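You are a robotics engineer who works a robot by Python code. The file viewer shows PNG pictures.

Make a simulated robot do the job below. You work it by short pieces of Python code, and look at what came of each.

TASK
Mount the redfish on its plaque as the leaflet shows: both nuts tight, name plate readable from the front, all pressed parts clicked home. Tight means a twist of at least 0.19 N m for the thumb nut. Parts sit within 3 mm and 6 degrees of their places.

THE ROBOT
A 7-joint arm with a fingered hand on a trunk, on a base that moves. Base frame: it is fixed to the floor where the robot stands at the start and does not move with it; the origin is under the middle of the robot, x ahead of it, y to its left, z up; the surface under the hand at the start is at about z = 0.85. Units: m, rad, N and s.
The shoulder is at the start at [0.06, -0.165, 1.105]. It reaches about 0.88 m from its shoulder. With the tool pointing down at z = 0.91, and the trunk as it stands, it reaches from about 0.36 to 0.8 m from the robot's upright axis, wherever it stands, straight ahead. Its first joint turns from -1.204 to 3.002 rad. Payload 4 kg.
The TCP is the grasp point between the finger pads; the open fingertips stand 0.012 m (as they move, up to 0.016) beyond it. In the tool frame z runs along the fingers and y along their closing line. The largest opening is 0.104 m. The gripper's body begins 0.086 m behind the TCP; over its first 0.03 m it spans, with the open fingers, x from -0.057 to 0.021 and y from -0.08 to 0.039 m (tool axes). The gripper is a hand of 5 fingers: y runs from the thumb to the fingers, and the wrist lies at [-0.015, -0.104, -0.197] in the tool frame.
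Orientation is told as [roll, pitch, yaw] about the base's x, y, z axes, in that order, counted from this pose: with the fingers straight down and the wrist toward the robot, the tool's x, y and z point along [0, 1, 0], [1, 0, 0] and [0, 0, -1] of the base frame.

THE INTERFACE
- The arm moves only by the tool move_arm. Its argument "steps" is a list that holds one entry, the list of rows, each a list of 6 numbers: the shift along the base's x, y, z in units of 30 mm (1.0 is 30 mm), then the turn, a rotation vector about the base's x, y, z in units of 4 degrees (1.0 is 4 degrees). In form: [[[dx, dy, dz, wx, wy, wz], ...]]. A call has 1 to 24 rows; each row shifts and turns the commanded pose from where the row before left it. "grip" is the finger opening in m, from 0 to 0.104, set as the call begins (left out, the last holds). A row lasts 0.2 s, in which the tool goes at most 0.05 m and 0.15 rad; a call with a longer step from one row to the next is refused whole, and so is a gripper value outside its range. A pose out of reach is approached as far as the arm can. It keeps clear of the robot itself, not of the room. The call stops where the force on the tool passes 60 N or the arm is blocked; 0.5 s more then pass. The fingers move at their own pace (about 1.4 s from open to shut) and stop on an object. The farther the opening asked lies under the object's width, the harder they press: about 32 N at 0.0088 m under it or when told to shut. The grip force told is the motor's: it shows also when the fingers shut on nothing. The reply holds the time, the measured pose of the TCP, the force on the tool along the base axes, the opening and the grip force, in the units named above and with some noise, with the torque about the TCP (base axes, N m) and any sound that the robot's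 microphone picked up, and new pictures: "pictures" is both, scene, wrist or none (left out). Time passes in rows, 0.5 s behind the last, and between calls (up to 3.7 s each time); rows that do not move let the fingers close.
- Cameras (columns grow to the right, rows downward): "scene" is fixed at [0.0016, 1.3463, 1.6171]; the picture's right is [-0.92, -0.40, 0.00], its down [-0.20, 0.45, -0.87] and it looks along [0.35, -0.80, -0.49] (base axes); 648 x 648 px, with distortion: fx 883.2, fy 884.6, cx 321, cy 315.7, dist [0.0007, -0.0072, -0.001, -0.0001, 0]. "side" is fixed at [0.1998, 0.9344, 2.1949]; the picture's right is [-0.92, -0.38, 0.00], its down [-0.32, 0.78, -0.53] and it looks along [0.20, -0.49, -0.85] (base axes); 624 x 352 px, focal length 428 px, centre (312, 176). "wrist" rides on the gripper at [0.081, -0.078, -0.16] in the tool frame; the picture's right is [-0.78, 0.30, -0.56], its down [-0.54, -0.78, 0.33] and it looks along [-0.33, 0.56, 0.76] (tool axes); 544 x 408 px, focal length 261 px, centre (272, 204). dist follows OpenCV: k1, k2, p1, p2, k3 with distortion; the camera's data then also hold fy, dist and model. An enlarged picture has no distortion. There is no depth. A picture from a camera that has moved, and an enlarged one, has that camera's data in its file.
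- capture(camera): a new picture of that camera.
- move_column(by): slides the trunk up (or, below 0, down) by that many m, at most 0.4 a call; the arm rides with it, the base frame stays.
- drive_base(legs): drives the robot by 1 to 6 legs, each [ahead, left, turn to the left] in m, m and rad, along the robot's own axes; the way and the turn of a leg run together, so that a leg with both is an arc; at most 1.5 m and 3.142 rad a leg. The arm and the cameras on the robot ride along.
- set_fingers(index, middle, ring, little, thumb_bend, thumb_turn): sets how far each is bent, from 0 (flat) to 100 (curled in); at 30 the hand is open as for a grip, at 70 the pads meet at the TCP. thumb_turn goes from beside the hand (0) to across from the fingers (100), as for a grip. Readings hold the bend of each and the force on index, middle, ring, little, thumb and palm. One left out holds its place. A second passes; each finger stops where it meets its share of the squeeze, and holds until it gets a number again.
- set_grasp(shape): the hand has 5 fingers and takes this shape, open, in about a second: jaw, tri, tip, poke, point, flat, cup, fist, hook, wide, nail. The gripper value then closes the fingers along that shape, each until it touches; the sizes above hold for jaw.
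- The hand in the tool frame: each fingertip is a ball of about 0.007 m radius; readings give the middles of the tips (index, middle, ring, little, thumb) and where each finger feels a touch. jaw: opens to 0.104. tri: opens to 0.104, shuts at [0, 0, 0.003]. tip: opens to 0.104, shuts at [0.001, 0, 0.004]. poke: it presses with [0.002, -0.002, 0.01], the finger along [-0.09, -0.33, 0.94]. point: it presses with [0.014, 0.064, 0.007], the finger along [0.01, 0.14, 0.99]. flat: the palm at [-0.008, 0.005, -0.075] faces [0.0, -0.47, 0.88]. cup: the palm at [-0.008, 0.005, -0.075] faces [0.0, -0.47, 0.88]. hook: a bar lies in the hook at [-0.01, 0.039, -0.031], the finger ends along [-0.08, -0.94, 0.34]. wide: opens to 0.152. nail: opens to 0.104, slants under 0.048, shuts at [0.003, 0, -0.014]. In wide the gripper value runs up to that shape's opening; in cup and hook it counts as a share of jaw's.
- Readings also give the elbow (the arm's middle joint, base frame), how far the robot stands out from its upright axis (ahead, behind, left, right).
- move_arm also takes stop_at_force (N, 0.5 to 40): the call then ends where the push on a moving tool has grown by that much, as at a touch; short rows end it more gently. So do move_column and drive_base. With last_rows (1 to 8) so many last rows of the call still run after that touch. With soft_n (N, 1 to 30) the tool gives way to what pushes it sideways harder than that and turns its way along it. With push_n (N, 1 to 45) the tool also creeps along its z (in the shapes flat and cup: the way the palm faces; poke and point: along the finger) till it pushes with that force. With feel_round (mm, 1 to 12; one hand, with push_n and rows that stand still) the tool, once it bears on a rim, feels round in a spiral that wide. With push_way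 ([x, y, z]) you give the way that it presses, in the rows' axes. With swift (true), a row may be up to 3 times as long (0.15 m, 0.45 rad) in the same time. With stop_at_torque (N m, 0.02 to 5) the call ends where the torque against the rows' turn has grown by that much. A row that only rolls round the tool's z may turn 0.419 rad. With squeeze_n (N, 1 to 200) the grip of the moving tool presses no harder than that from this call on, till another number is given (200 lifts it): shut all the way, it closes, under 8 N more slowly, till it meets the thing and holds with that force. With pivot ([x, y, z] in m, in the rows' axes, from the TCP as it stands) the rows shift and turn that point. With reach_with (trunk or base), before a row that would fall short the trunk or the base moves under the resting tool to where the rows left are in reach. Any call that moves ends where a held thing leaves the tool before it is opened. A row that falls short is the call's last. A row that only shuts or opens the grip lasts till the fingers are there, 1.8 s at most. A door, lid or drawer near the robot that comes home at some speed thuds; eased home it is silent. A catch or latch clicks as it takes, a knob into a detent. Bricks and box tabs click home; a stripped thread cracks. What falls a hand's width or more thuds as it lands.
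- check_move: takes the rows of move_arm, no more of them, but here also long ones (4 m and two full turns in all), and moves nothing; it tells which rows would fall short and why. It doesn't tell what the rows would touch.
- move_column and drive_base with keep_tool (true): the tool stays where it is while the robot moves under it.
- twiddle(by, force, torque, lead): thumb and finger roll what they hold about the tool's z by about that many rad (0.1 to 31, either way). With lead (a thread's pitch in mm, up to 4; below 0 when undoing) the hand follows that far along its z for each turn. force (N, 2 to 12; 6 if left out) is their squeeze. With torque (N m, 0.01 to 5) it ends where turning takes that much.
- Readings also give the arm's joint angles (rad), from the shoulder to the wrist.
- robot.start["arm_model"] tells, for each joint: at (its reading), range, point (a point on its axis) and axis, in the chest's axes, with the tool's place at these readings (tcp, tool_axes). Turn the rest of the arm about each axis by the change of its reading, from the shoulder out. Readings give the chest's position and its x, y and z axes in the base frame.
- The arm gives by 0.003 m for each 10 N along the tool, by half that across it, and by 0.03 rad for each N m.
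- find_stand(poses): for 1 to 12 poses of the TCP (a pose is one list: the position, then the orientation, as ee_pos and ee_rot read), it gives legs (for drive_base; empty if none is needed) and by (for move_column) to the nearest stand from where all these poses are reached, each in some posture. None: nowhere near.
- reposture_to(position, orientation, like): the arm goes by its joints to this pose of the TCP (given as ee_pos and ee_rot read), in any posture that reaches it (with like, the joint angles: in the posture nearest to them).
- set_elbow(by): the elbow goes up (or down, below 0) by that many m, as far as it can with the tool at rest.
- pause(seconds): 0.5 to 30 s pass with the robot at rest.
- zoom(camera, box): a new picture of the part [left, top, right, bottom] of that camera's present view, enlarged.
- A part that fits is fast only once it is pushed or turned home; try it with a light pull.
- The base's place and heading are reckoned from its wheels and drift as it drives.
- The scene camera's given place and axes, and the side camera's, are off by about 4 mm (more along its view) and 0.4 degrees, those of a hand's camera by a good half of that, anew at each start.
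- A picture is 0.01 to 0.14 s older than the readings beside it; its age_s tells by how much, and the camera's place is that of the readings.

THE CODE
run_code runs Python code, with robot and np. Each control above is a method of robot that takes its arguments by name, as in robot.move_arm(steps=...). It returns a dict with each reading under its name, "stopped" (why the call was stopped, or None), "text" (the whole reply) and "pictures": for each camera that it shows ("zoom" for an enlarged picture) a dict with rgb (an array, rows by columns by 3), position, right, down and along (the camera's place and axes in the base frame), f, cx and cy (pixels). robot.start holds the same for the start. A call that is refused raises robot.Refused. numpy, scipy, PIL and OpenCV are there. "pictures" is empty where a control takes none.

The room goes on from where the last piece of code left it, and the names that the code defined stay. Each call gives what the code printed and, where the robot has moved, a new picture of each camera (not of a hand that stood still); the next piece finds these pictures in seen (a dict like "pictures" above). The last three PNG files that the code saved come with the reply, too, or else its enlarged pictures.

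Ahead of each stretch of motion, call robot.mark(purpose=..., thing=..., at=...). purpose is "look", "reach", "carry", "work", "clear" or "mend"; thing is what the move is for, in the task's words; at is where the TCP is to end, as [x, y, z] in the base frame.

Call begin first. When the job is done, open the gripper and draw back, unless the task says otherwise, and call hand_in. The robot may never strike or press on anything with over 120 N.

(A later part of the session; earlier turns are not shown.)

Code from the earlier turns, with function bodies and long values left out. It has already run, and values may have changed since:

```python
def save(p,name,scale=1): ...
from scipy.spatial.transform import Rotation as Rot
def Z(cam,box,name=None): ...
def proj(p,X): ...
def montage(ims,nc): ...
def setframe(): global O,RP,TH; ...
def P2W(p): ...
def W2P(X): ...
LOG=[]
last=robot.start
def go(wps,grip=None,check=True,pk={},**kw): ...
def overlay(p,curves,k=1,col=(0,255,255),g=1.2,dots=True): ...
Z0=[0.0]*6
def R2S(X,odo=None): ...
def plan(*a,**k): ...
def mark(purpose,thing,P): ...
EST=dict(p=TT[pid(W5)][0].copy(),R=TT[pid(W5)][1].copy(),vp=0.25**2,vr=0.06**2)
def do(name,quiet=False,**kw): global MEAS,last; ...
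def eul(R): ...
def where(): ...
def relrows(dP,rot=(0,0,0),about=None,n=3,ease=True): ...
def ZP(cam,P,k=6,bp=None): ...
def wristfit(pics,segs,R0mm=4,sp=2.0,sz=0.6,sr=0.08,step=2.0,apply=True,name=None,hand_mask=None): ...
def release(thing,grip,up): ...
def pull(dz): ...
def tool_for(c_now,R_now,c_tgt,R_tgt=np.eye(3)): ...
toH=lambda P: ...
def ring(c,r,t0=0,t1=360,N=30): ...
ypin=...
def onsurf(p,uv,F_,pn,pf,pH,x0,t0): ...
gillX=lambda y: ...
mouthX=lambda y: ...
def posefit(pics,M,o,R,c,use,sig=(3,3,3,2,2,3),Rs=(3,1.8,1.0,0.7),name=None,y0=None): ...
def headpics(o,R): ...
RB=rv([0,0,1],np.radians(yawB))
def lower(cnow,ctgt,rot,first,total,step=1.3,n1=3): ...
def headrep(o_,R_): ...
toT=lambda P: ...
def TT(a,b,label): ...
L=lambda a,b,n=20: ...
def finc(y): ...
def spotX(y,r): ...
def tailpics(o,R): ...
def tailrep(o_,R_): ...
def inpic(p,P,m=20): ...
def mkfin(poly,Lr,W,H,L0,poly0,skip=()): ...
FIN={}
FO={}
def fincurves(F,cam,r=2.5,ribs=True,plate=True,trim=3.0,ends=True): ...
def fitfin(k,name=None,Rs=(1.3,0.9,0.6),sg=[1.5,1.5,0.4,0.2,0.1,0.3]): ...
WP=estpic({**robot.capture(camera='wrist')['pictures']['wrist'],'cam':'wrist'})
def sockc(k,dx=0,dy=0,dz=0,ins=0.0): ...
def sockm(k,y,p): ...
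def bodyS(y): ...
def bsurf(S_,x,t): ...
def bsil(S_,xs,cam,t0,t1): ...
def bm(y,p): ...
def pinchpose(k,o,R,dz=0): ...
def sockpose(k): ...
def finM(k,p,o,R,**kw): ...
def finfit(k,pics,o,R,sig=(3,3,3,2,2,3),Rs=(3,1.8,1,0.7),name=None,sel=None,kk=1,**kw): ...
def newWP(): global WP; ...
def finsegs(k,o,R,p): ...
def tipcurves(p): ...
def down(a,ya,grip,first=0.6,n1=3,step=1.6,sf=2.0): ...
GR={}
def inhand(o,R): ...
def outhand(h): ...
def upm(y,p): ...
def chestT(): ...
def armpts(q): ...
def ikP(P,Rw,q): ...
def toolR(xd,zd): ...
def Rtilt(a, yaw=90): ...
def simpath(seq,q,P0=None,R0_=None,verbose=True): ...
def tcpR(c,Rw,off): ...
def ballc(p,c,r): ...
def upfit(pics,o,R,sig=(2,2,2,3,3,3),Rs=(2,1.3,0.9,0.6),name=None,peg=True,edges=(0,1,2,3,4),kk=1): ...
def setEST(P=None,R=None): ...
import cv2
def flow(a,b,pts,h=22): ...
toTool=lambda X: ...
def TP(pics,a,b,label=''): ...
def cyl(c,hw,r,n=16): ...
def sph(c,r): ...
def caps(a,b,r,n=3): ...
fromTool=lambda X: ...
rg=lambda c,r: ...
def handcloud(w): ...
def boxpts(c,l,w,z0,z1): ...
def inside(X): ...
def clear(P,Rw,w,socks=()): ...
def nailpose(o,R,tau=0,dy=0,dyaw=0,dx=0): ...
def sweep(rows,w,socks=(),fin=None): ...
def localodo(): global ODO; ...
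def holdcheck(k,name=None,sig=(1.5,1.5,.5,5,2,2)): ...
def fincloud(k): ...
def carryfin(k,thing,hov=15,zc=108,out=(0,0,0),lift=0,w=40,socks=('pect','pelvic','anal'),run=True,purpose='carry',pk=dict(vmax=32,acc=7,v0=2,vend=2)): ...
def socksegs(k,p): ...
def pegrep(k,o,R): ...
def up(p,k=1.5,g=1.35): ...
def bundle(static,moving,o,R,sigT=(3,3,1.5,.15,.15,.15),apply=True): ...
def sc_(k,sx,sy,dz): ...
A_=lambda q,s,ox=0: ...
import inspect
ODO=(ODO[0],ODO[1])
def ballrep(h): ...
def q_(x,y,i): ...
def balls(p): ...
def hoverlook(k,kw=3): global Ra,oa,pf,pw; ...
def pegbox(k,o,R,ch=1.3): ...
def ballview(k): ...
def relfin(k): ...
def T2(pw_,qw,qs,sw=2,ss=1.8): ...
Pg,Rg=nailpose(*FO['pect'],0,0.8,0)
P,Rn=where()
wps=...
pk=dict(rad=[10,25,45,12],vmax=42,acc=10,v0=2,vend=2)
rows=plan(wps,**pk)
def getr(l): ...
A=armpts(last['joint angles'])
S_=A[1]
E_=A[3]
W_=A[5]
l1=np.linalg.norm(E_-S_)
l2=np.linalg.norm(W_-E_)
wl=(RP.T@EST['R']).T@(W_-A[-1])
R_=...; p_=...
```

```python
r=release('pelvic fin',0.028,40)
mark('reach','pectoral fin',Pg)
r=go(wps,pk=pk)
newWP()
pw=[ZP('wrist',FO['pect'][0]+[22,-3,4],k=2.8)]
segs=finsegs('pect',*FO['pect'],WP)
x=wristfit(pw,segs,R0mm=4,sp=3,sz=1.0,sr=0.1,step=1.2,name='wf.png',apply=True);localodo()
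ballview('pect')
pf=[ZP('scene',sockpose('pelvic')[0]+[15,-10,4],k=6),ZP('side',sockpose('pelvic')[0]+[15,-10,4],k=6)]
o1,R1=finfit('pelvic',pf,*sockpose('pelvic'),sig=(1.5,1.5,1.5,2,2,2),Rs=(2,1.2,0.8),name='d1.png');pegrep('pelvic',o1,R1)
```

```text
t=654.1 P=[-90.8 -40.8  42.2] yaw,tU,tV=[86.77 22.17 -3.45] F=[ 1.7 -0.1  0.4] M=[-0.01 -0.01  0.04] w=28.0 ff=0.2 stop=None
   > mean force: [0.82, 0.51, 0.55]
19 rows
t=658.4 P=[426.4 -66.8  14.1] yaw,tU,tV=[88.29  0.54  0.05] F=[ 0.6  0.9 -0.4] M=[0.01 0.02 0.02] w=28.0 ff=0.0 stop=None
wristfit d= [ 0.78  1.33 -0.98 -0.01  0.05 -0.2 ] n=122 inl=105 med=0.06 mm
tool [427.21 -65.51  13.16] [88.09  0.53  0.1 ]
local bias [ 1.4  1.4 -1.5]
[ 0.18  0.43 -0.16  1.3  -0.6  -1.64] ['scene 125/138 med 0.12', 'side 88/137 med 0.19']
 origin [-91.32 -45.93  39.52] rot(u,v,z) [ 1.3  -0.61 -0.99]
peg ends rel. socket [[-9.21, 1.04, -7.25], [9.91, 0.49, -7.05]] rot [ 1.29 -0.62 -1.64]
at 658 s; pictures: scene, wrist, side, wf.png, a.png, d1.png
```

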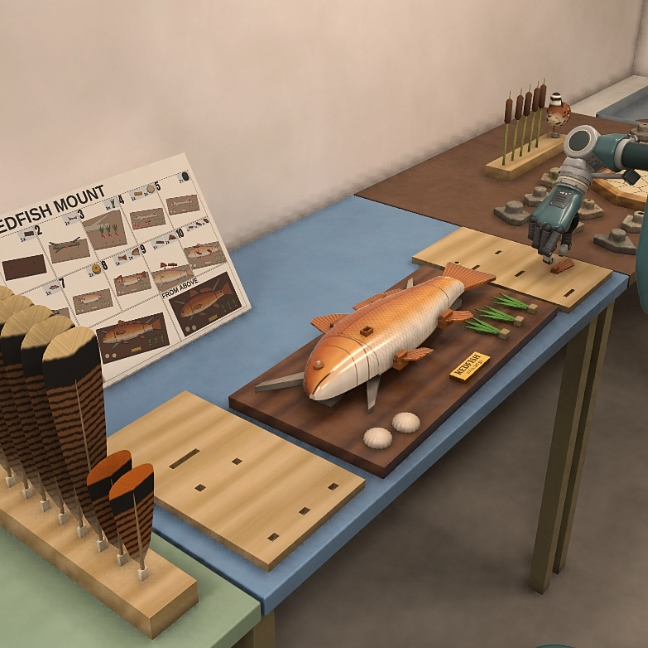

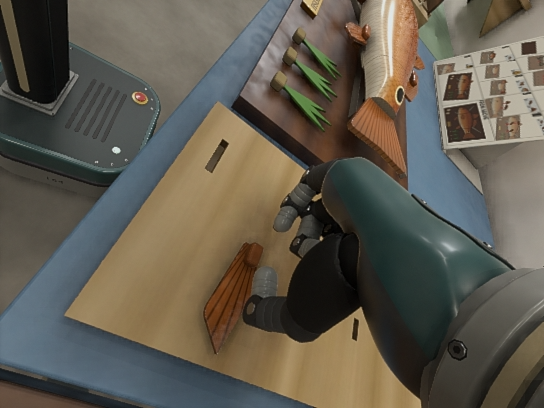

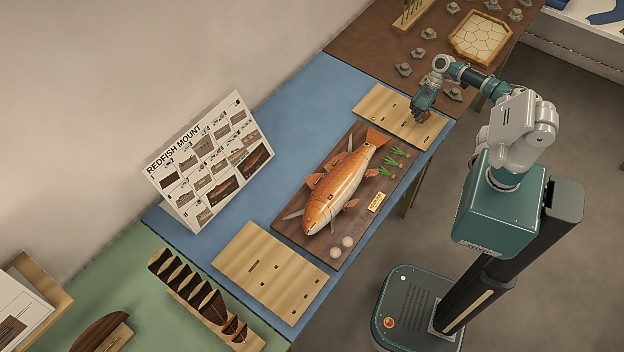

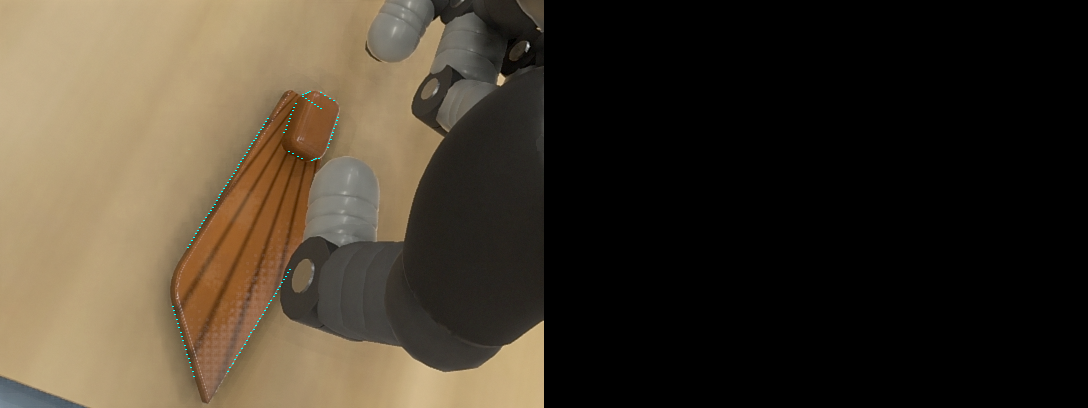

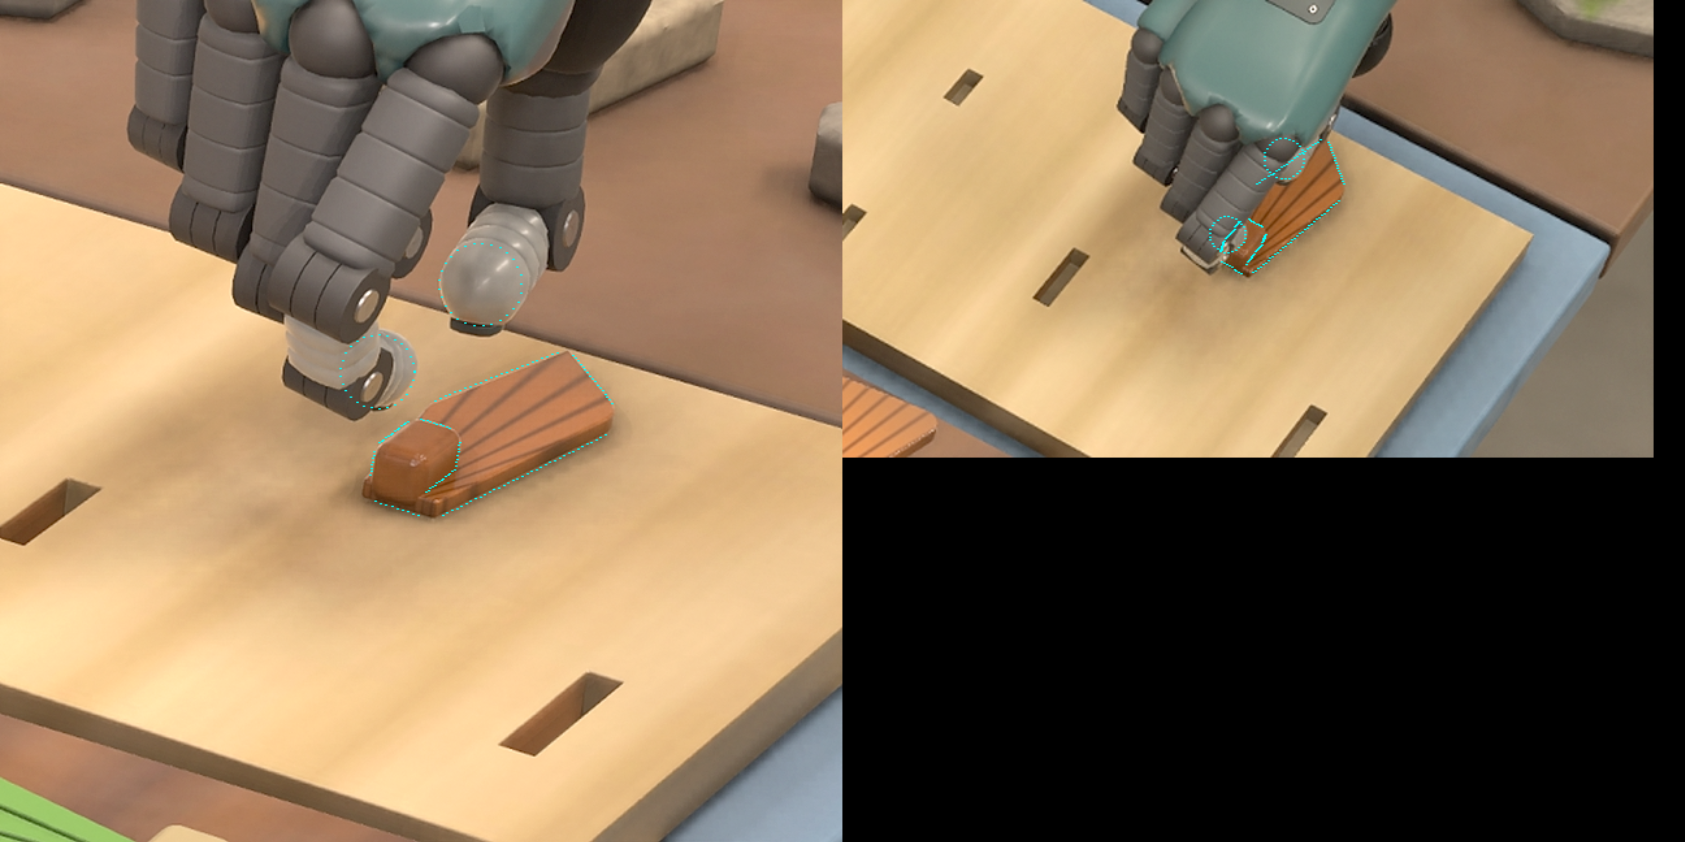

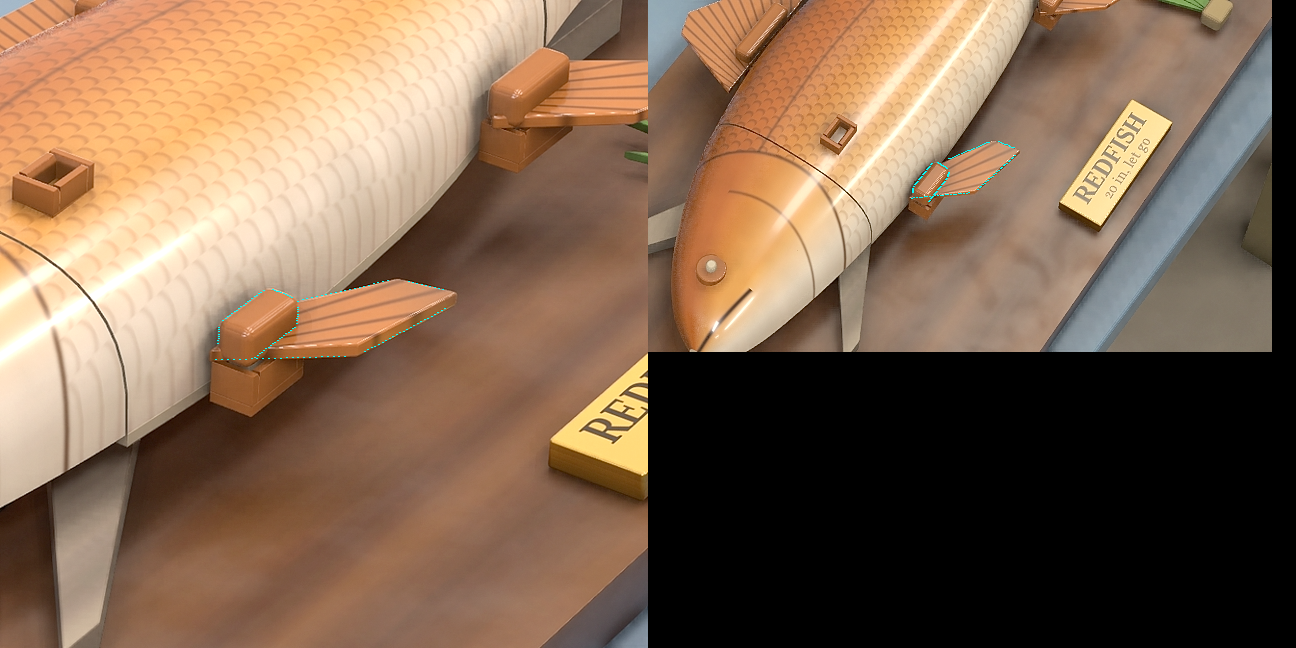

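```python
r=down(Pg+[0,0,-2.2],Rg,0.024,first=0.62,n1=4,step=1.3,sf=2.0)
print(np.round(np.array(last['fingertips'])[[0,4]]*1000,1))
h=relfin('pect')
ft=np.array(last['fingertips'])*1000;yb=[((ft[i]-h[0])@h[1]) for i in(0,4)]
if max(abs(yb[0][1]),abs(yb[1][1]))<2.6 and yb[1][2]<14.2:
    r=do('move_arm',steps=[[Z0,Z0,Z0]],grip=0.0,squeeze_n=7)
    print(np.round(np.array(last['fingertips'])[[0,4]]*1000,1),last['finger forces'])
    h=relfin('pect');GR['pect']=h
ps=ZP('scene',FO['pect'][0]+[5,0,8],k=11);p=ZP('wrist',FO['pect'][0]+[12,0,6],k=4);save(cv2.resize(montage([overlay(ps,[],g=1.3),overlay(p,[],g=1.5)],2),None,fx=1.3,fy=1.3),'g.png')
```

```text
t=661.0 P=[426.6 -66.6  -9.8] yaw,tU,tV=[88.63  0.11 -0.09] F=[ 0.2 -0.1 -0.8] M=[-0.03  0.02 -0.02] w=24.5 ff=0.1 stop=None
[[  1.4  20.6 -13.9]
 [  1.8 -20.2 -14.7]]
[-0.67  0.42  0.02  0.07 -0.13  0.18] ['wrist 90/110 med 0.09']
 origin [426.51 -68.59  -6.05] rot(u,v,z) [ 0.07 -0.13 -1.21]
   index ball in fin frame [-20.6   0.6  10.2]
   thumb ball in fin frame [20.2  0.1 10.9]
t=662.7 P=[426.6 -66.5  -9.7] yaw,tU,tV=[88.64  0.16 -0.1 ] F=[-1.3 -0.7  0. ] M=[ 0.03  0.01 -0.01] w=13.5 ff=7.7 stop=None
   > mean force: [0.0, 0.22, 0.13]
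   > touch: [[0.001, 0.0089, -0.0114], -, -, -, [0.002, -0.0094, -0.0129]]
[[  3.1  13.4 -13.4]
 [  2.9 -15.3 -15.1]] [6.8, 0.0, 0.0, 0.0, 6.2, 0.1]
[-0.7   0.22 -1.09  0.34  0.04 -0.78] ['wrist 87/97 med 0.13']
 origin [426.46 -68.75  -7.16] rot(u,v,z) [ 0.34  0.04 -2.17]
   index ball in fin frame [-13.3  -1.   10.8]
   thumb ball in fin frame [15.3 -0.4 12.6]
at 663 s; pictures: scene, wrist, side, g.png
```

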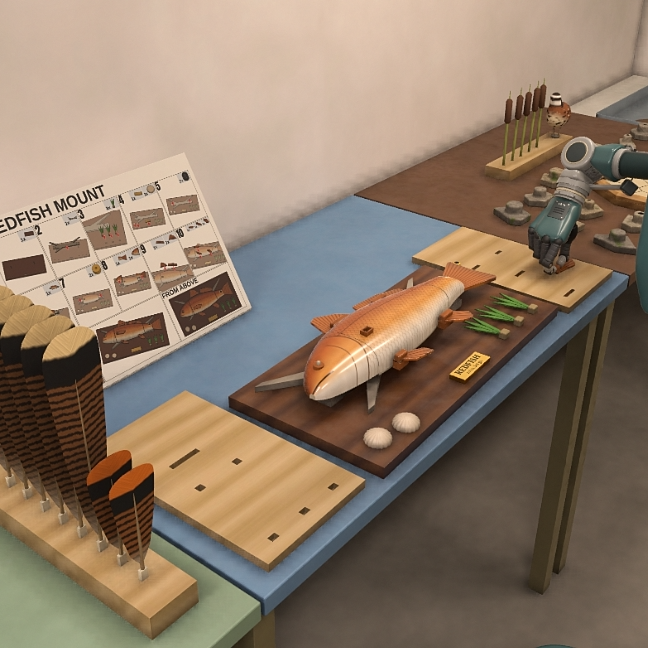

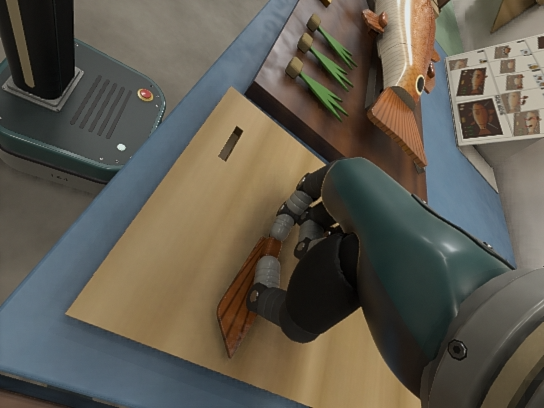

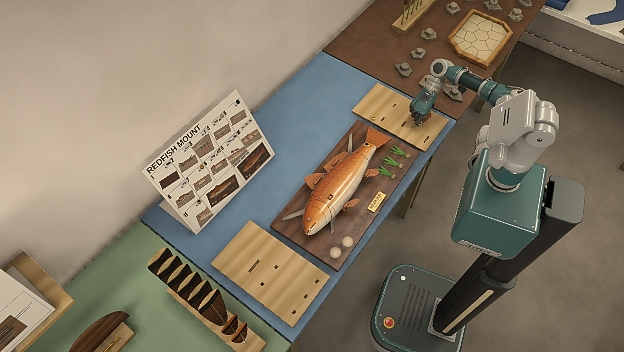

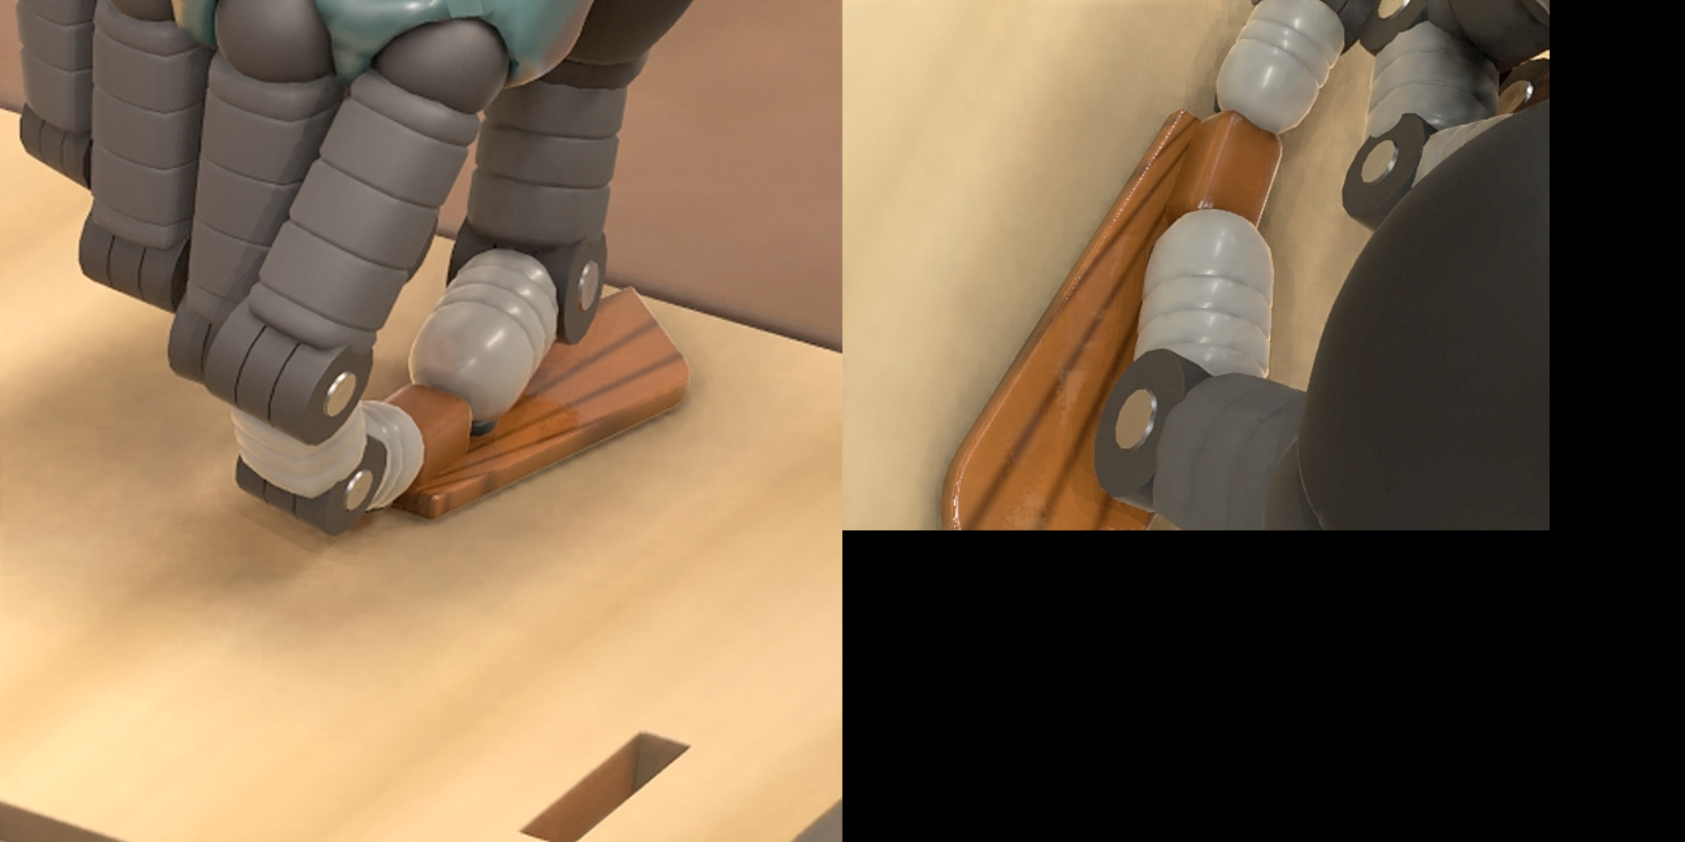

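```python
o_,R_=outhand(GR['pect']);Ph,Rh=tool_for(o_,R_,sockpose('pect')[0],RB)
mark('carry','pectoral fin',Ph)
r=do('move_arm',steps=[relrows([0,0,3],n=1)+relrows([0,0,5],n=1)+relrows([0,0,8],n=1)+relrows([0,0,8],n=1)])
FIN['pect']['zb']=0.3
print(np.round(np.array(last['fingertips'])[[0,4]]*1000,1),last['finger forces'])
newWP();o_,R_=outhand(GR['pect'])
ps=ZP('scene',o_+[20,0,4],k=11);pw2=[ZP('wrist',o_+[25,-3,0],k=3)];pd=ZP('side',o_+[20,0,4],k=8)
od,Rd=finfit('pect',[ps,pd]+pw2,o_,R_,sig=(2,2,2,3,3,2),Rs=(2.5,1.5,0.9,0.6));h=inhand(od,Rd);ballrep(h)
print([((np.array(t)*1000-h[0])@h[1]).round(1) for t in last['touch'] if t is not None and not isinstance(t,str)])
ims=[overlay(p,[proj(p,P2W(od+X@Rd.T)) for X,_ in finM('pect',p,od,Rd)]+balls(p),g=1.5) for p in [ps]+pw2]
save(cv2.resize(montage(ims,2),None,fx=1.45,fy=1.45),'a.png')
```

```text
t=663.9 P=[426.7 -66.3  14. ] yaw,tU,tV=[88.67  0.18 -0.11] F=[-0.3  0.3 -0.4] M=[0.01 0.01 0.03] w=13.5 ff=6.4 stop=None
   > touch: [[0.0009, 0.0085, -0.011], -, -, -, [0.0016, -0.0097, -0.0125]]
[[  3.1  13.4 -13.4]
 [  2.9 -15.3 -15.1]] [6.4, 0.0, 0.0, 0.1, 6.6, 0.0]
[ 0.45 -0.5   0.67  0.59 -0.23 -1.12] ['scene 103/114 med 0.08', 'side 73/95 med 0.13', 'wrist 112/118 med 0.05']
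 origin [427.06 -68.95  17.21] rot(u,v,z) [ 0.95 -0.2  -3.26]
   index ball in fin frame [-13.8  -0.8  10.2]
   thumb ball in fin frame [14.9  0.4 11.9]
[array([-9. ,  1.6,  7.8]), array([9.2, 1.5, 9.3])]
at 664 s; pictures: scene, wrist, side, a.png
```

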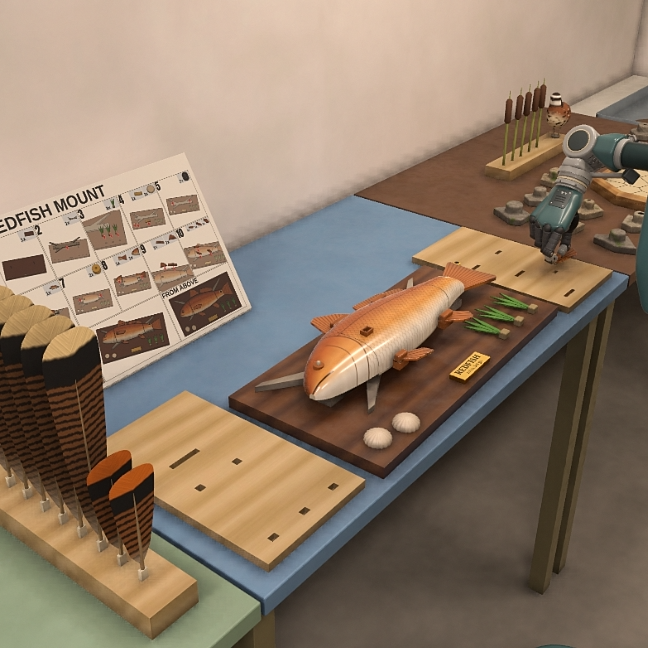

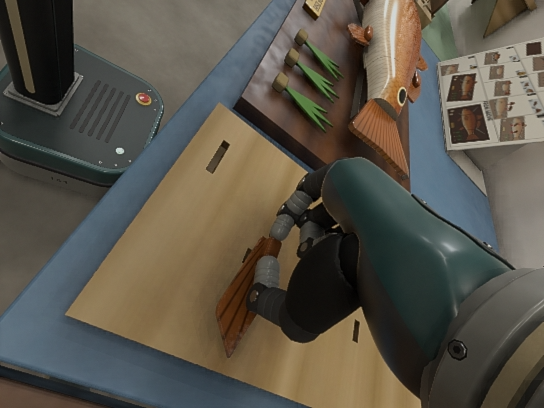

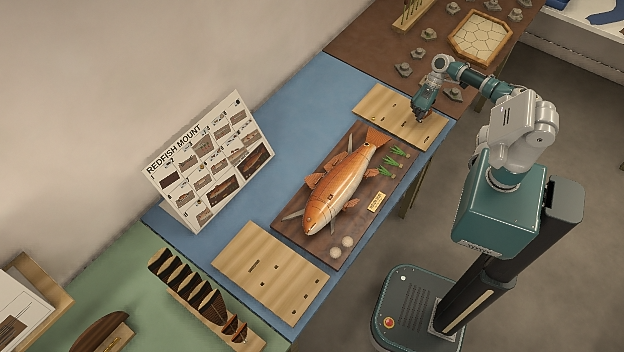

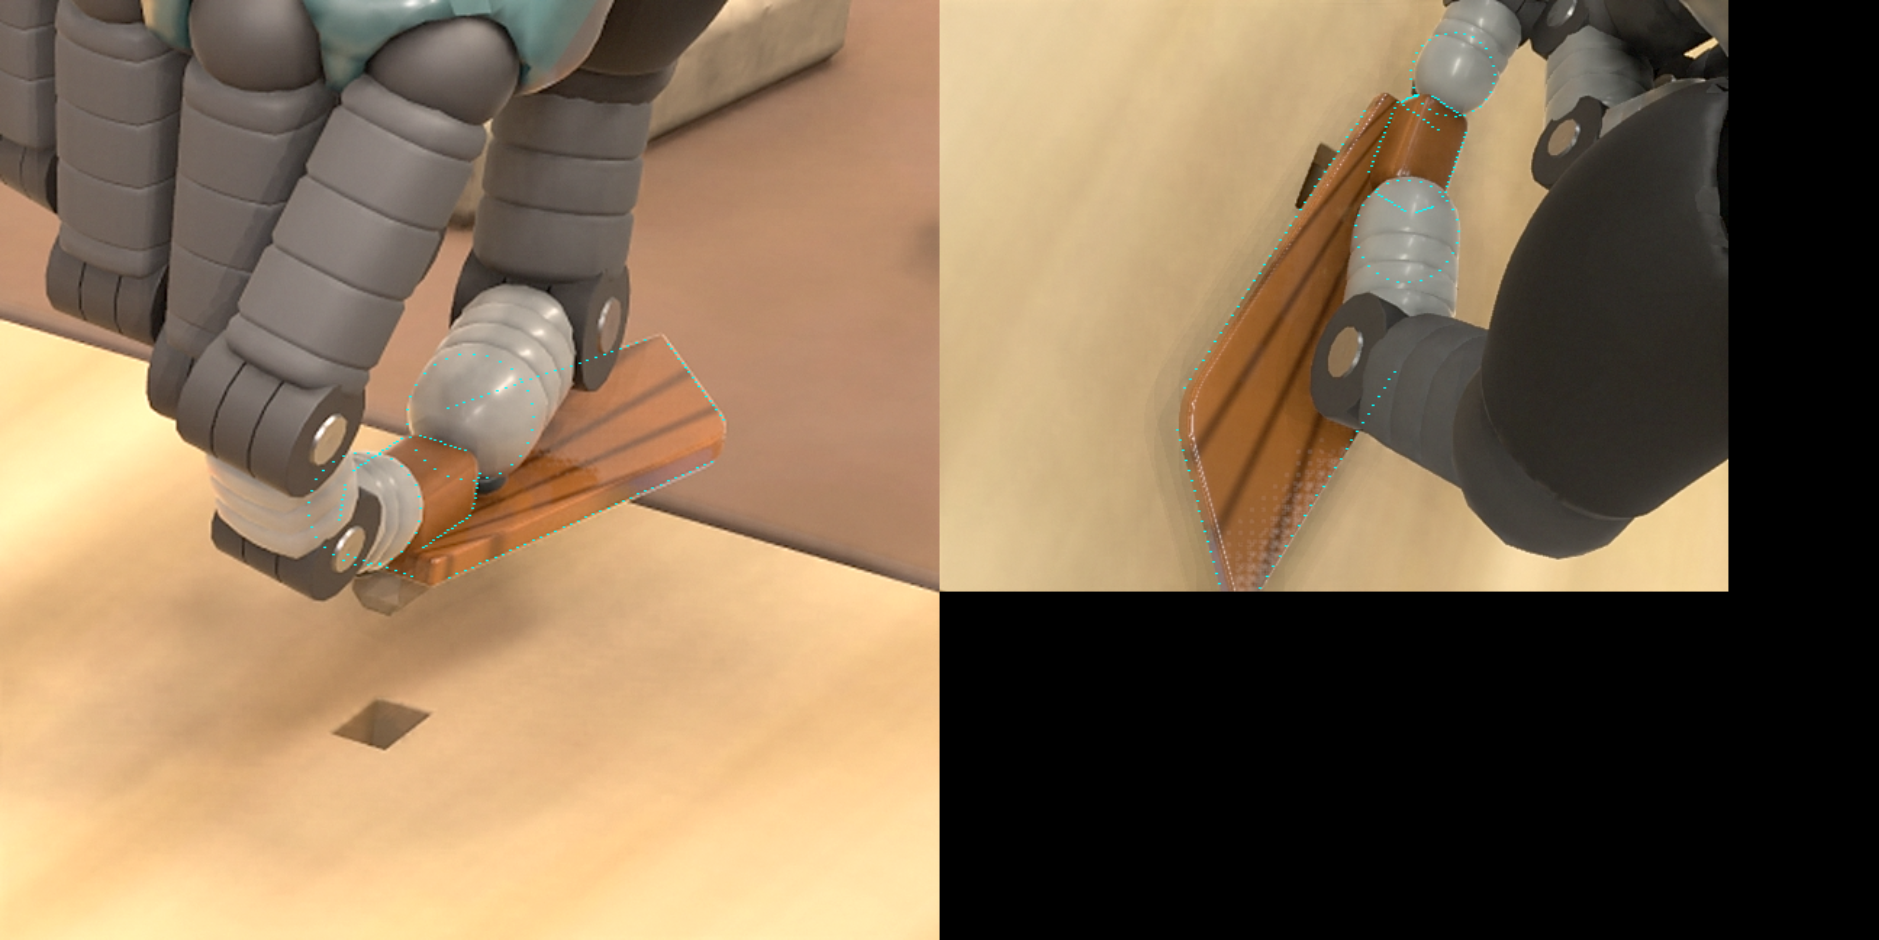

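```python
GR['pect']=h
o_,R_=outhand(GR['pect']);Ph,Rh=tool_for(o_,R_,sockpose('pect')[0]+[0,0,14],RB);P,Rn=where();print(Ph,eul(Rh))
wps=[(P[0]-15,P[1]+3,95,Rn),(Ph[0]+35,Ph[1]-3,Ph[2]+32,Rh),(Ph[0],Ph[1],Ph[2]+12,Rh),(Ph[0],Ph[1],Ph[2],Rh)]
pk=dict(rad=[45,22,6],vmax=38,acc=7,v0=2,vend=2);rows=plan(wps,**pk);sweep(rows,14,('pect',),fincloud('pect'))
r=go(wps,pk=pk)
h=hoverlook('pect')
pl=Z('scene',[160,255,250,345]);save(cv2.resize(overlay(pl,[],g=1.3),None,fx=1.3,fy=1.3),'l.png')
```

```text
[-112.7193    6.7964   94.334 ] [92.5817 -0.7674  0.0655]
clearance 204/248 203/246 203/243 202/237 189/219 163/187 134/153 108/121 88/93 76/72 67/60 63/54 61/51 58/48 56/46 55/45 55/45 55/46 45/37 37/27 30/19 22/11 18/7
23 rows
t=669.2 P=[-113.     6.7   93.8] yaw,tU,tV=[92.65 -1.01  0.01] F=[-0.8 -0.3  0.1] M=[-0.02  0.04  0.02] w=13.0 ff=6.7 stop=None
   > touch: [[0.0015, 0.0083, -0.0113], -, -, -, [0.0027, -0.0096, -0.0133]]
[-0.45  0.83 -0.82 -0.43 -4.52  0.76] ['wrist 99/112 med 0.07']
 origin [-112.26    4.86   96.31] rot(u,v,z) [-0.71 -4.57  1.46]
 in hand [ 1.9  -0.65 -2.44] change [-0.78 -0.22  0.78] [ 4.5  0.6 -0.7]
   index ball in fin frame [-13.1  -1.5  12.1]
   thumb ball in fin frame [15.  -0.3 11.2]
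peg ends rel. socket [[-6.75, -0.14, 6.51], [6.21, -0.12, 6.52]] rot [-0.25 -0.05  0.07]
[-0.57  0.09  0.02 -0.06  0.06  2.24] ['scene 108/121 med 0.08', 'side 90/118 med 0.14']
 origin [-113.01    4.17   97.12] rot(u,v,z) [-0.31 -0.    2.96]
peg ends rel. socket [[-7.33, -0.31, 6.54], [5.62, 0.22, 6.54]] rot [-0.31 -0.    2.31]
at 669 s; pictures: scene, wrist, side, h.png, w.png, l.png
```

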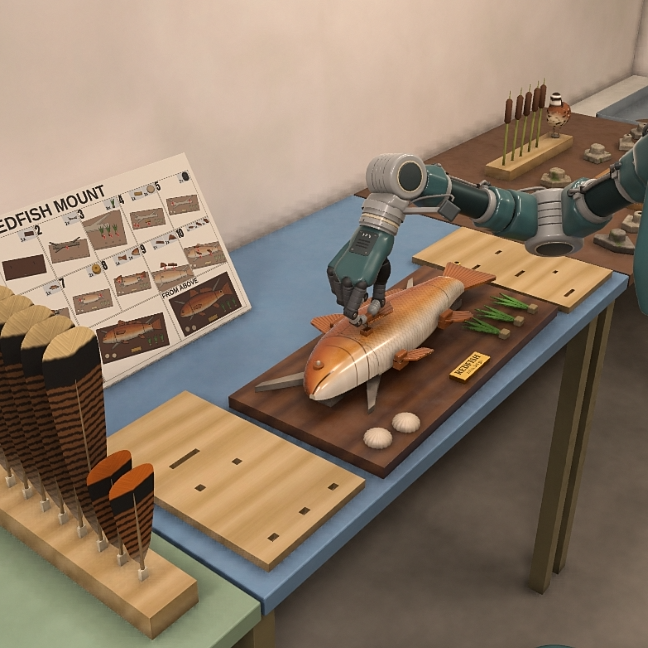

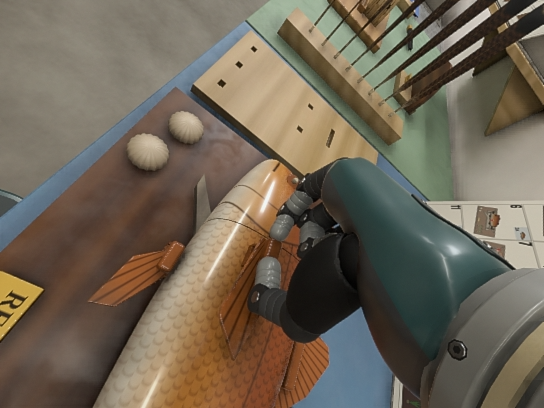

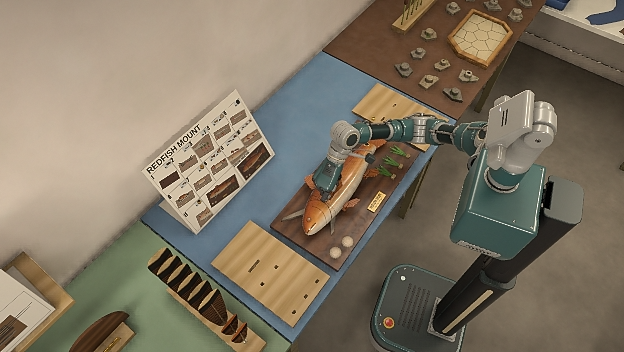

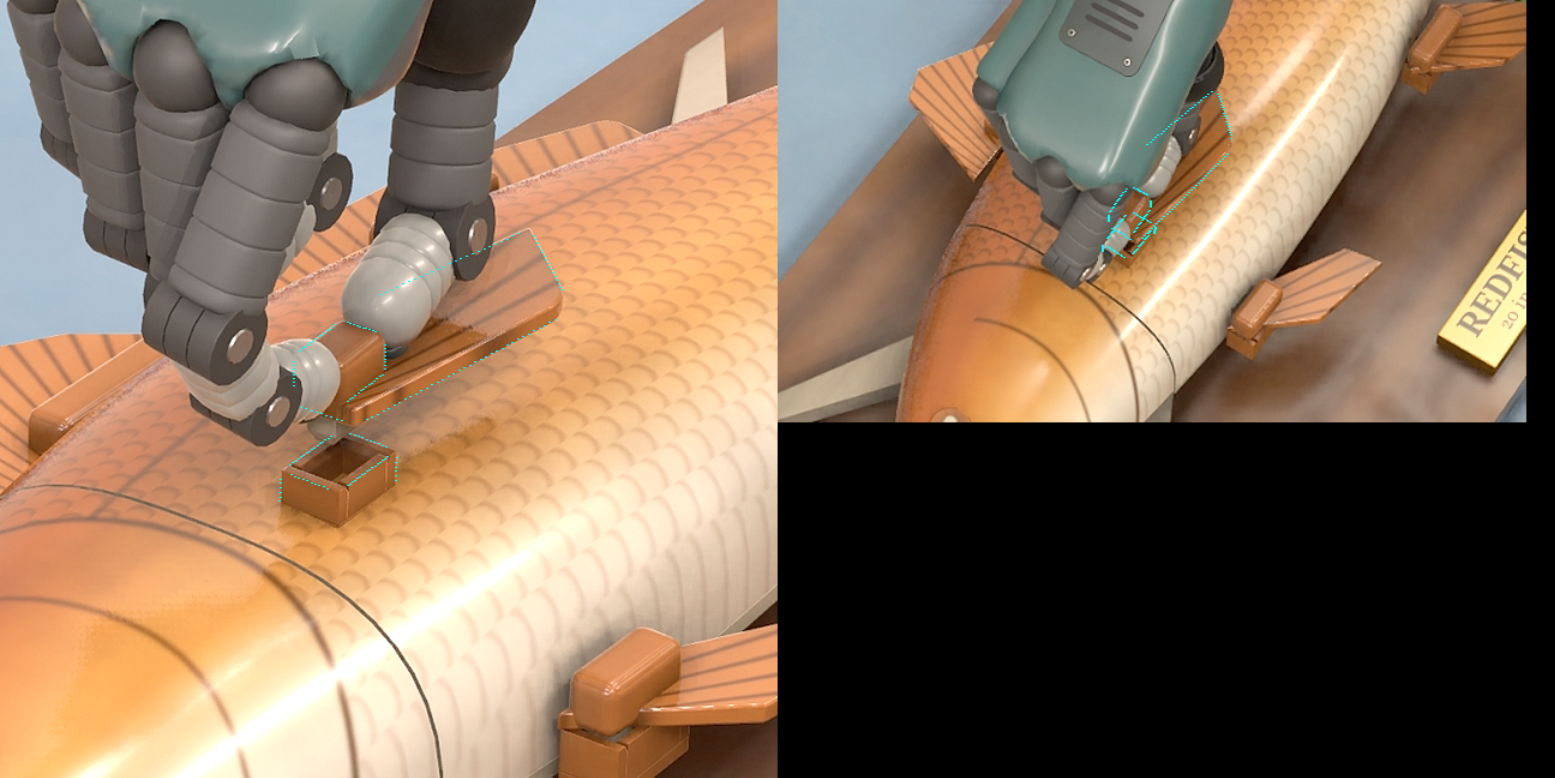

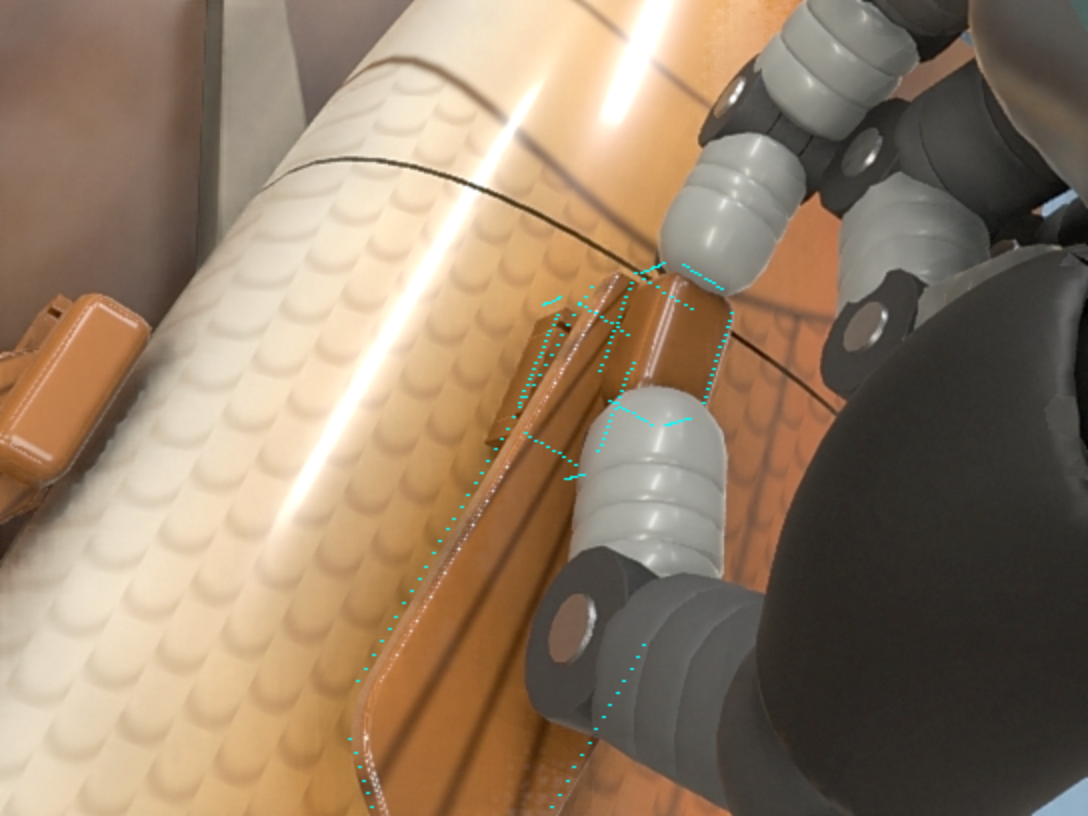

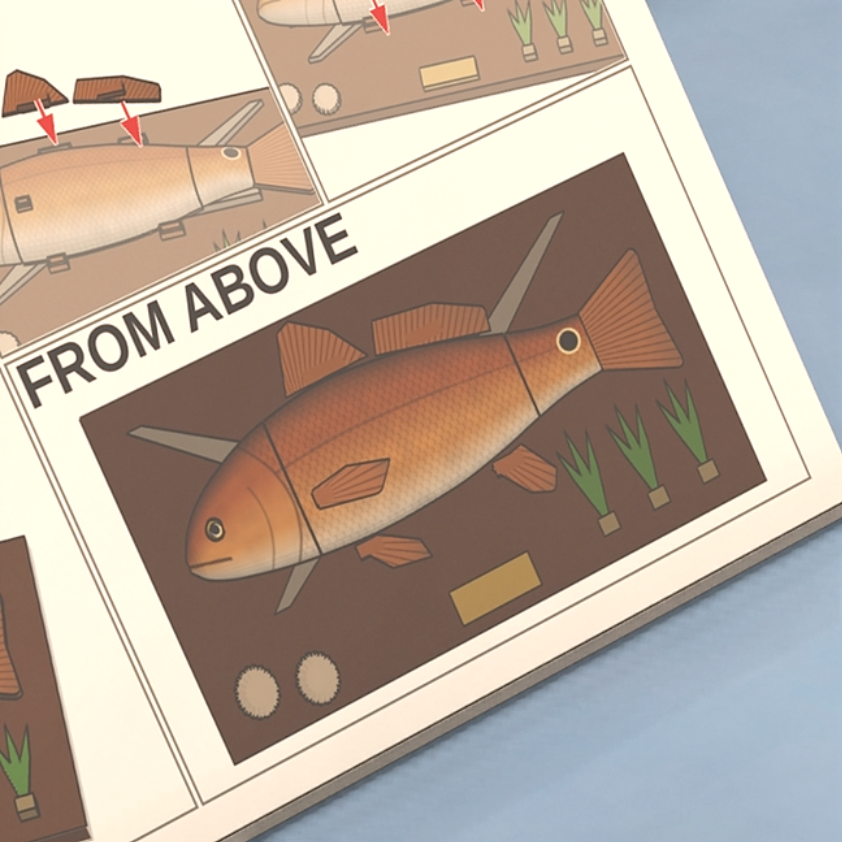

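```python
ct=sockpose('pect')[0];Rd=RB@Rot.from_rotvec(np.radians([-0.3,0,1.7])).as_matrix();od=ct+RB@np.array([-0.8,-0.05,13.54])
GR['pect']=inhand(od,Rd);cn=od+Rd@np.array([0,0,-7.])
mark('work','pectoral fin',where()[0]+[0.8,0,-13.5])
rows=lower(cn,ct,np.array([0.3,0,-1.7]),4.5,18.0,step=1.3,n1=3)
r=do('move_arm',steps=[rows],stop_at_force=9)
pegrep('pect',*outhand(GR['pect']))
ps=ZP('scene',ct+[14,0,6],k=10);save(overlay(ps,[],g=1.3),'s.png')
```

```text
t=672.2 P=[-111.7    7.1   80.2] yaw,tU,tV=[91.15 -0.44  0.14] F=[3.6 0.3 7.5] M=[-0.02  0.01  0.01] w=13.5 ff=7.3 stop=None
   > touch: [[-0.0003, 0.0084, -0.0109], -, -, -, [0.0002, -0.0107, -0.0115]]
   > heard: snap
peg ends rel. socket [[-6.07, 0.29, -7.15], [6.89, 0.33, -7.18]] rot [0.27 0.1  0.2 ]
at 672 s; pictures: scene, wrist, side, s.png
```

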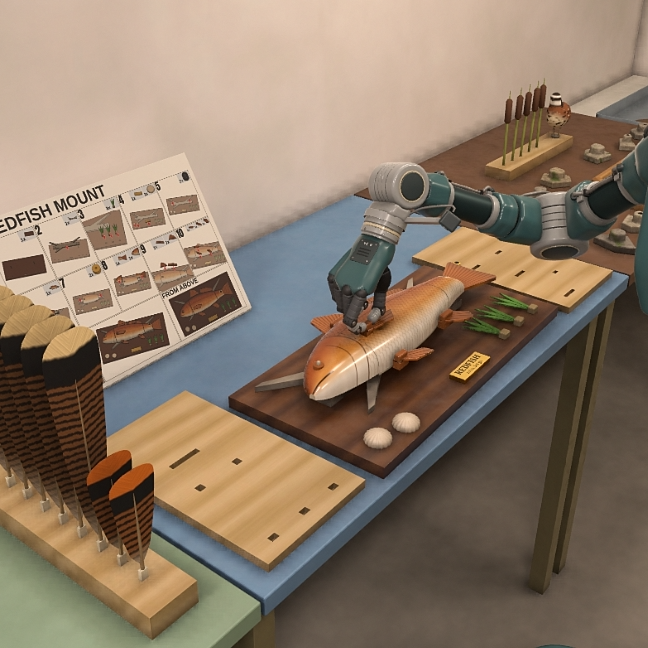

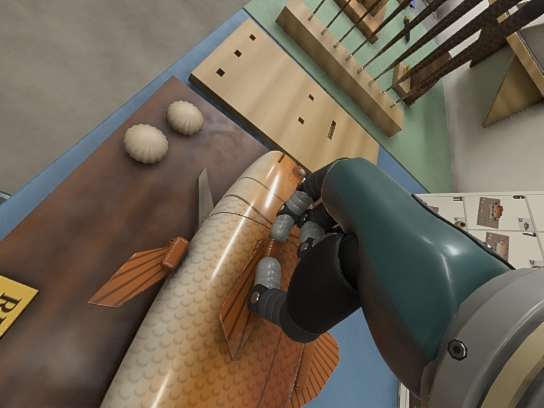

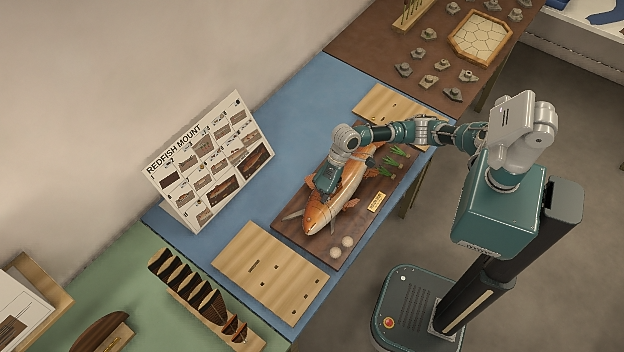

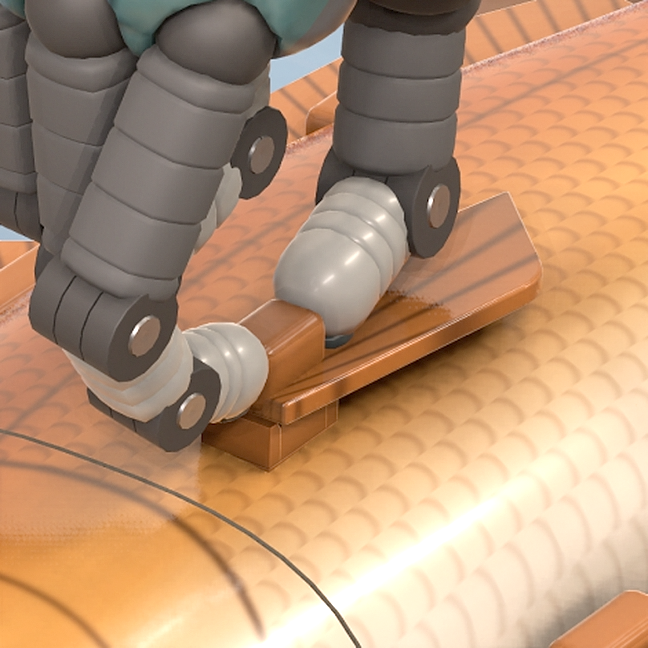

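```python
f=pull(6.6);print(f)
ps=ZP('scene',ct+[14,0,6],k=10)
o1,R1=finfit('pect',[ps],*sockpose('pect'),sig=(.4,.4,1.5,2,2,1),Rs=(2,1.2,0.8));pegrep('pect',o1,R1)
pe=[ZP('scene',np.array([326,92,0.]),k=14),ZP('side',np.array([326,92,0.]),k=14)]
pp=[ZP('scene',np.array([-215.5,17.1,68.]),k=14),ZP('side',np.array([-215.5,17.1,68.]),k=14)]
save(montage([overlay(p,[],g=1.2) for p in pe+pp],2),'e.png');save(overlay(ps,[],g=1.3),'s.png')
print(ypin)
```

```text
t=673.3 P=[-113.     6.8   82.2] yaw,tU,tV=[91.28 -0.64  0.01] F=[ 0.4 -0.7 -2.4] M=[ 0.04 -0.    0.03] w=12.8 ff=7.4 stop=None
   > mean force: [-0.32, -1.62, -2.38]
   > touch: [[0.0011, 0.0074, -0.0115], -, -, -, [0.0009, -0.0096, -0.0116]]
-2.38
[-0.05  0.09  0.47 -0.07  0.07  0.65] ['scene 97/121 med 0.08']
 origin [-112.22    4.27   84.06] rot(u,v,z) [-0.07  0.07  1.3 ]
peg ends rel. socket [[-6.55, 0.0, -6.52], [6.42, 0.15, -6.54]] rot [-0.07  0.07  0.65]
[-78.9101  53.9083  40.4599   1.953   35.1065   8.7088]
at 673 s; pictures: scene, wrist, side, e.png, s.png
```

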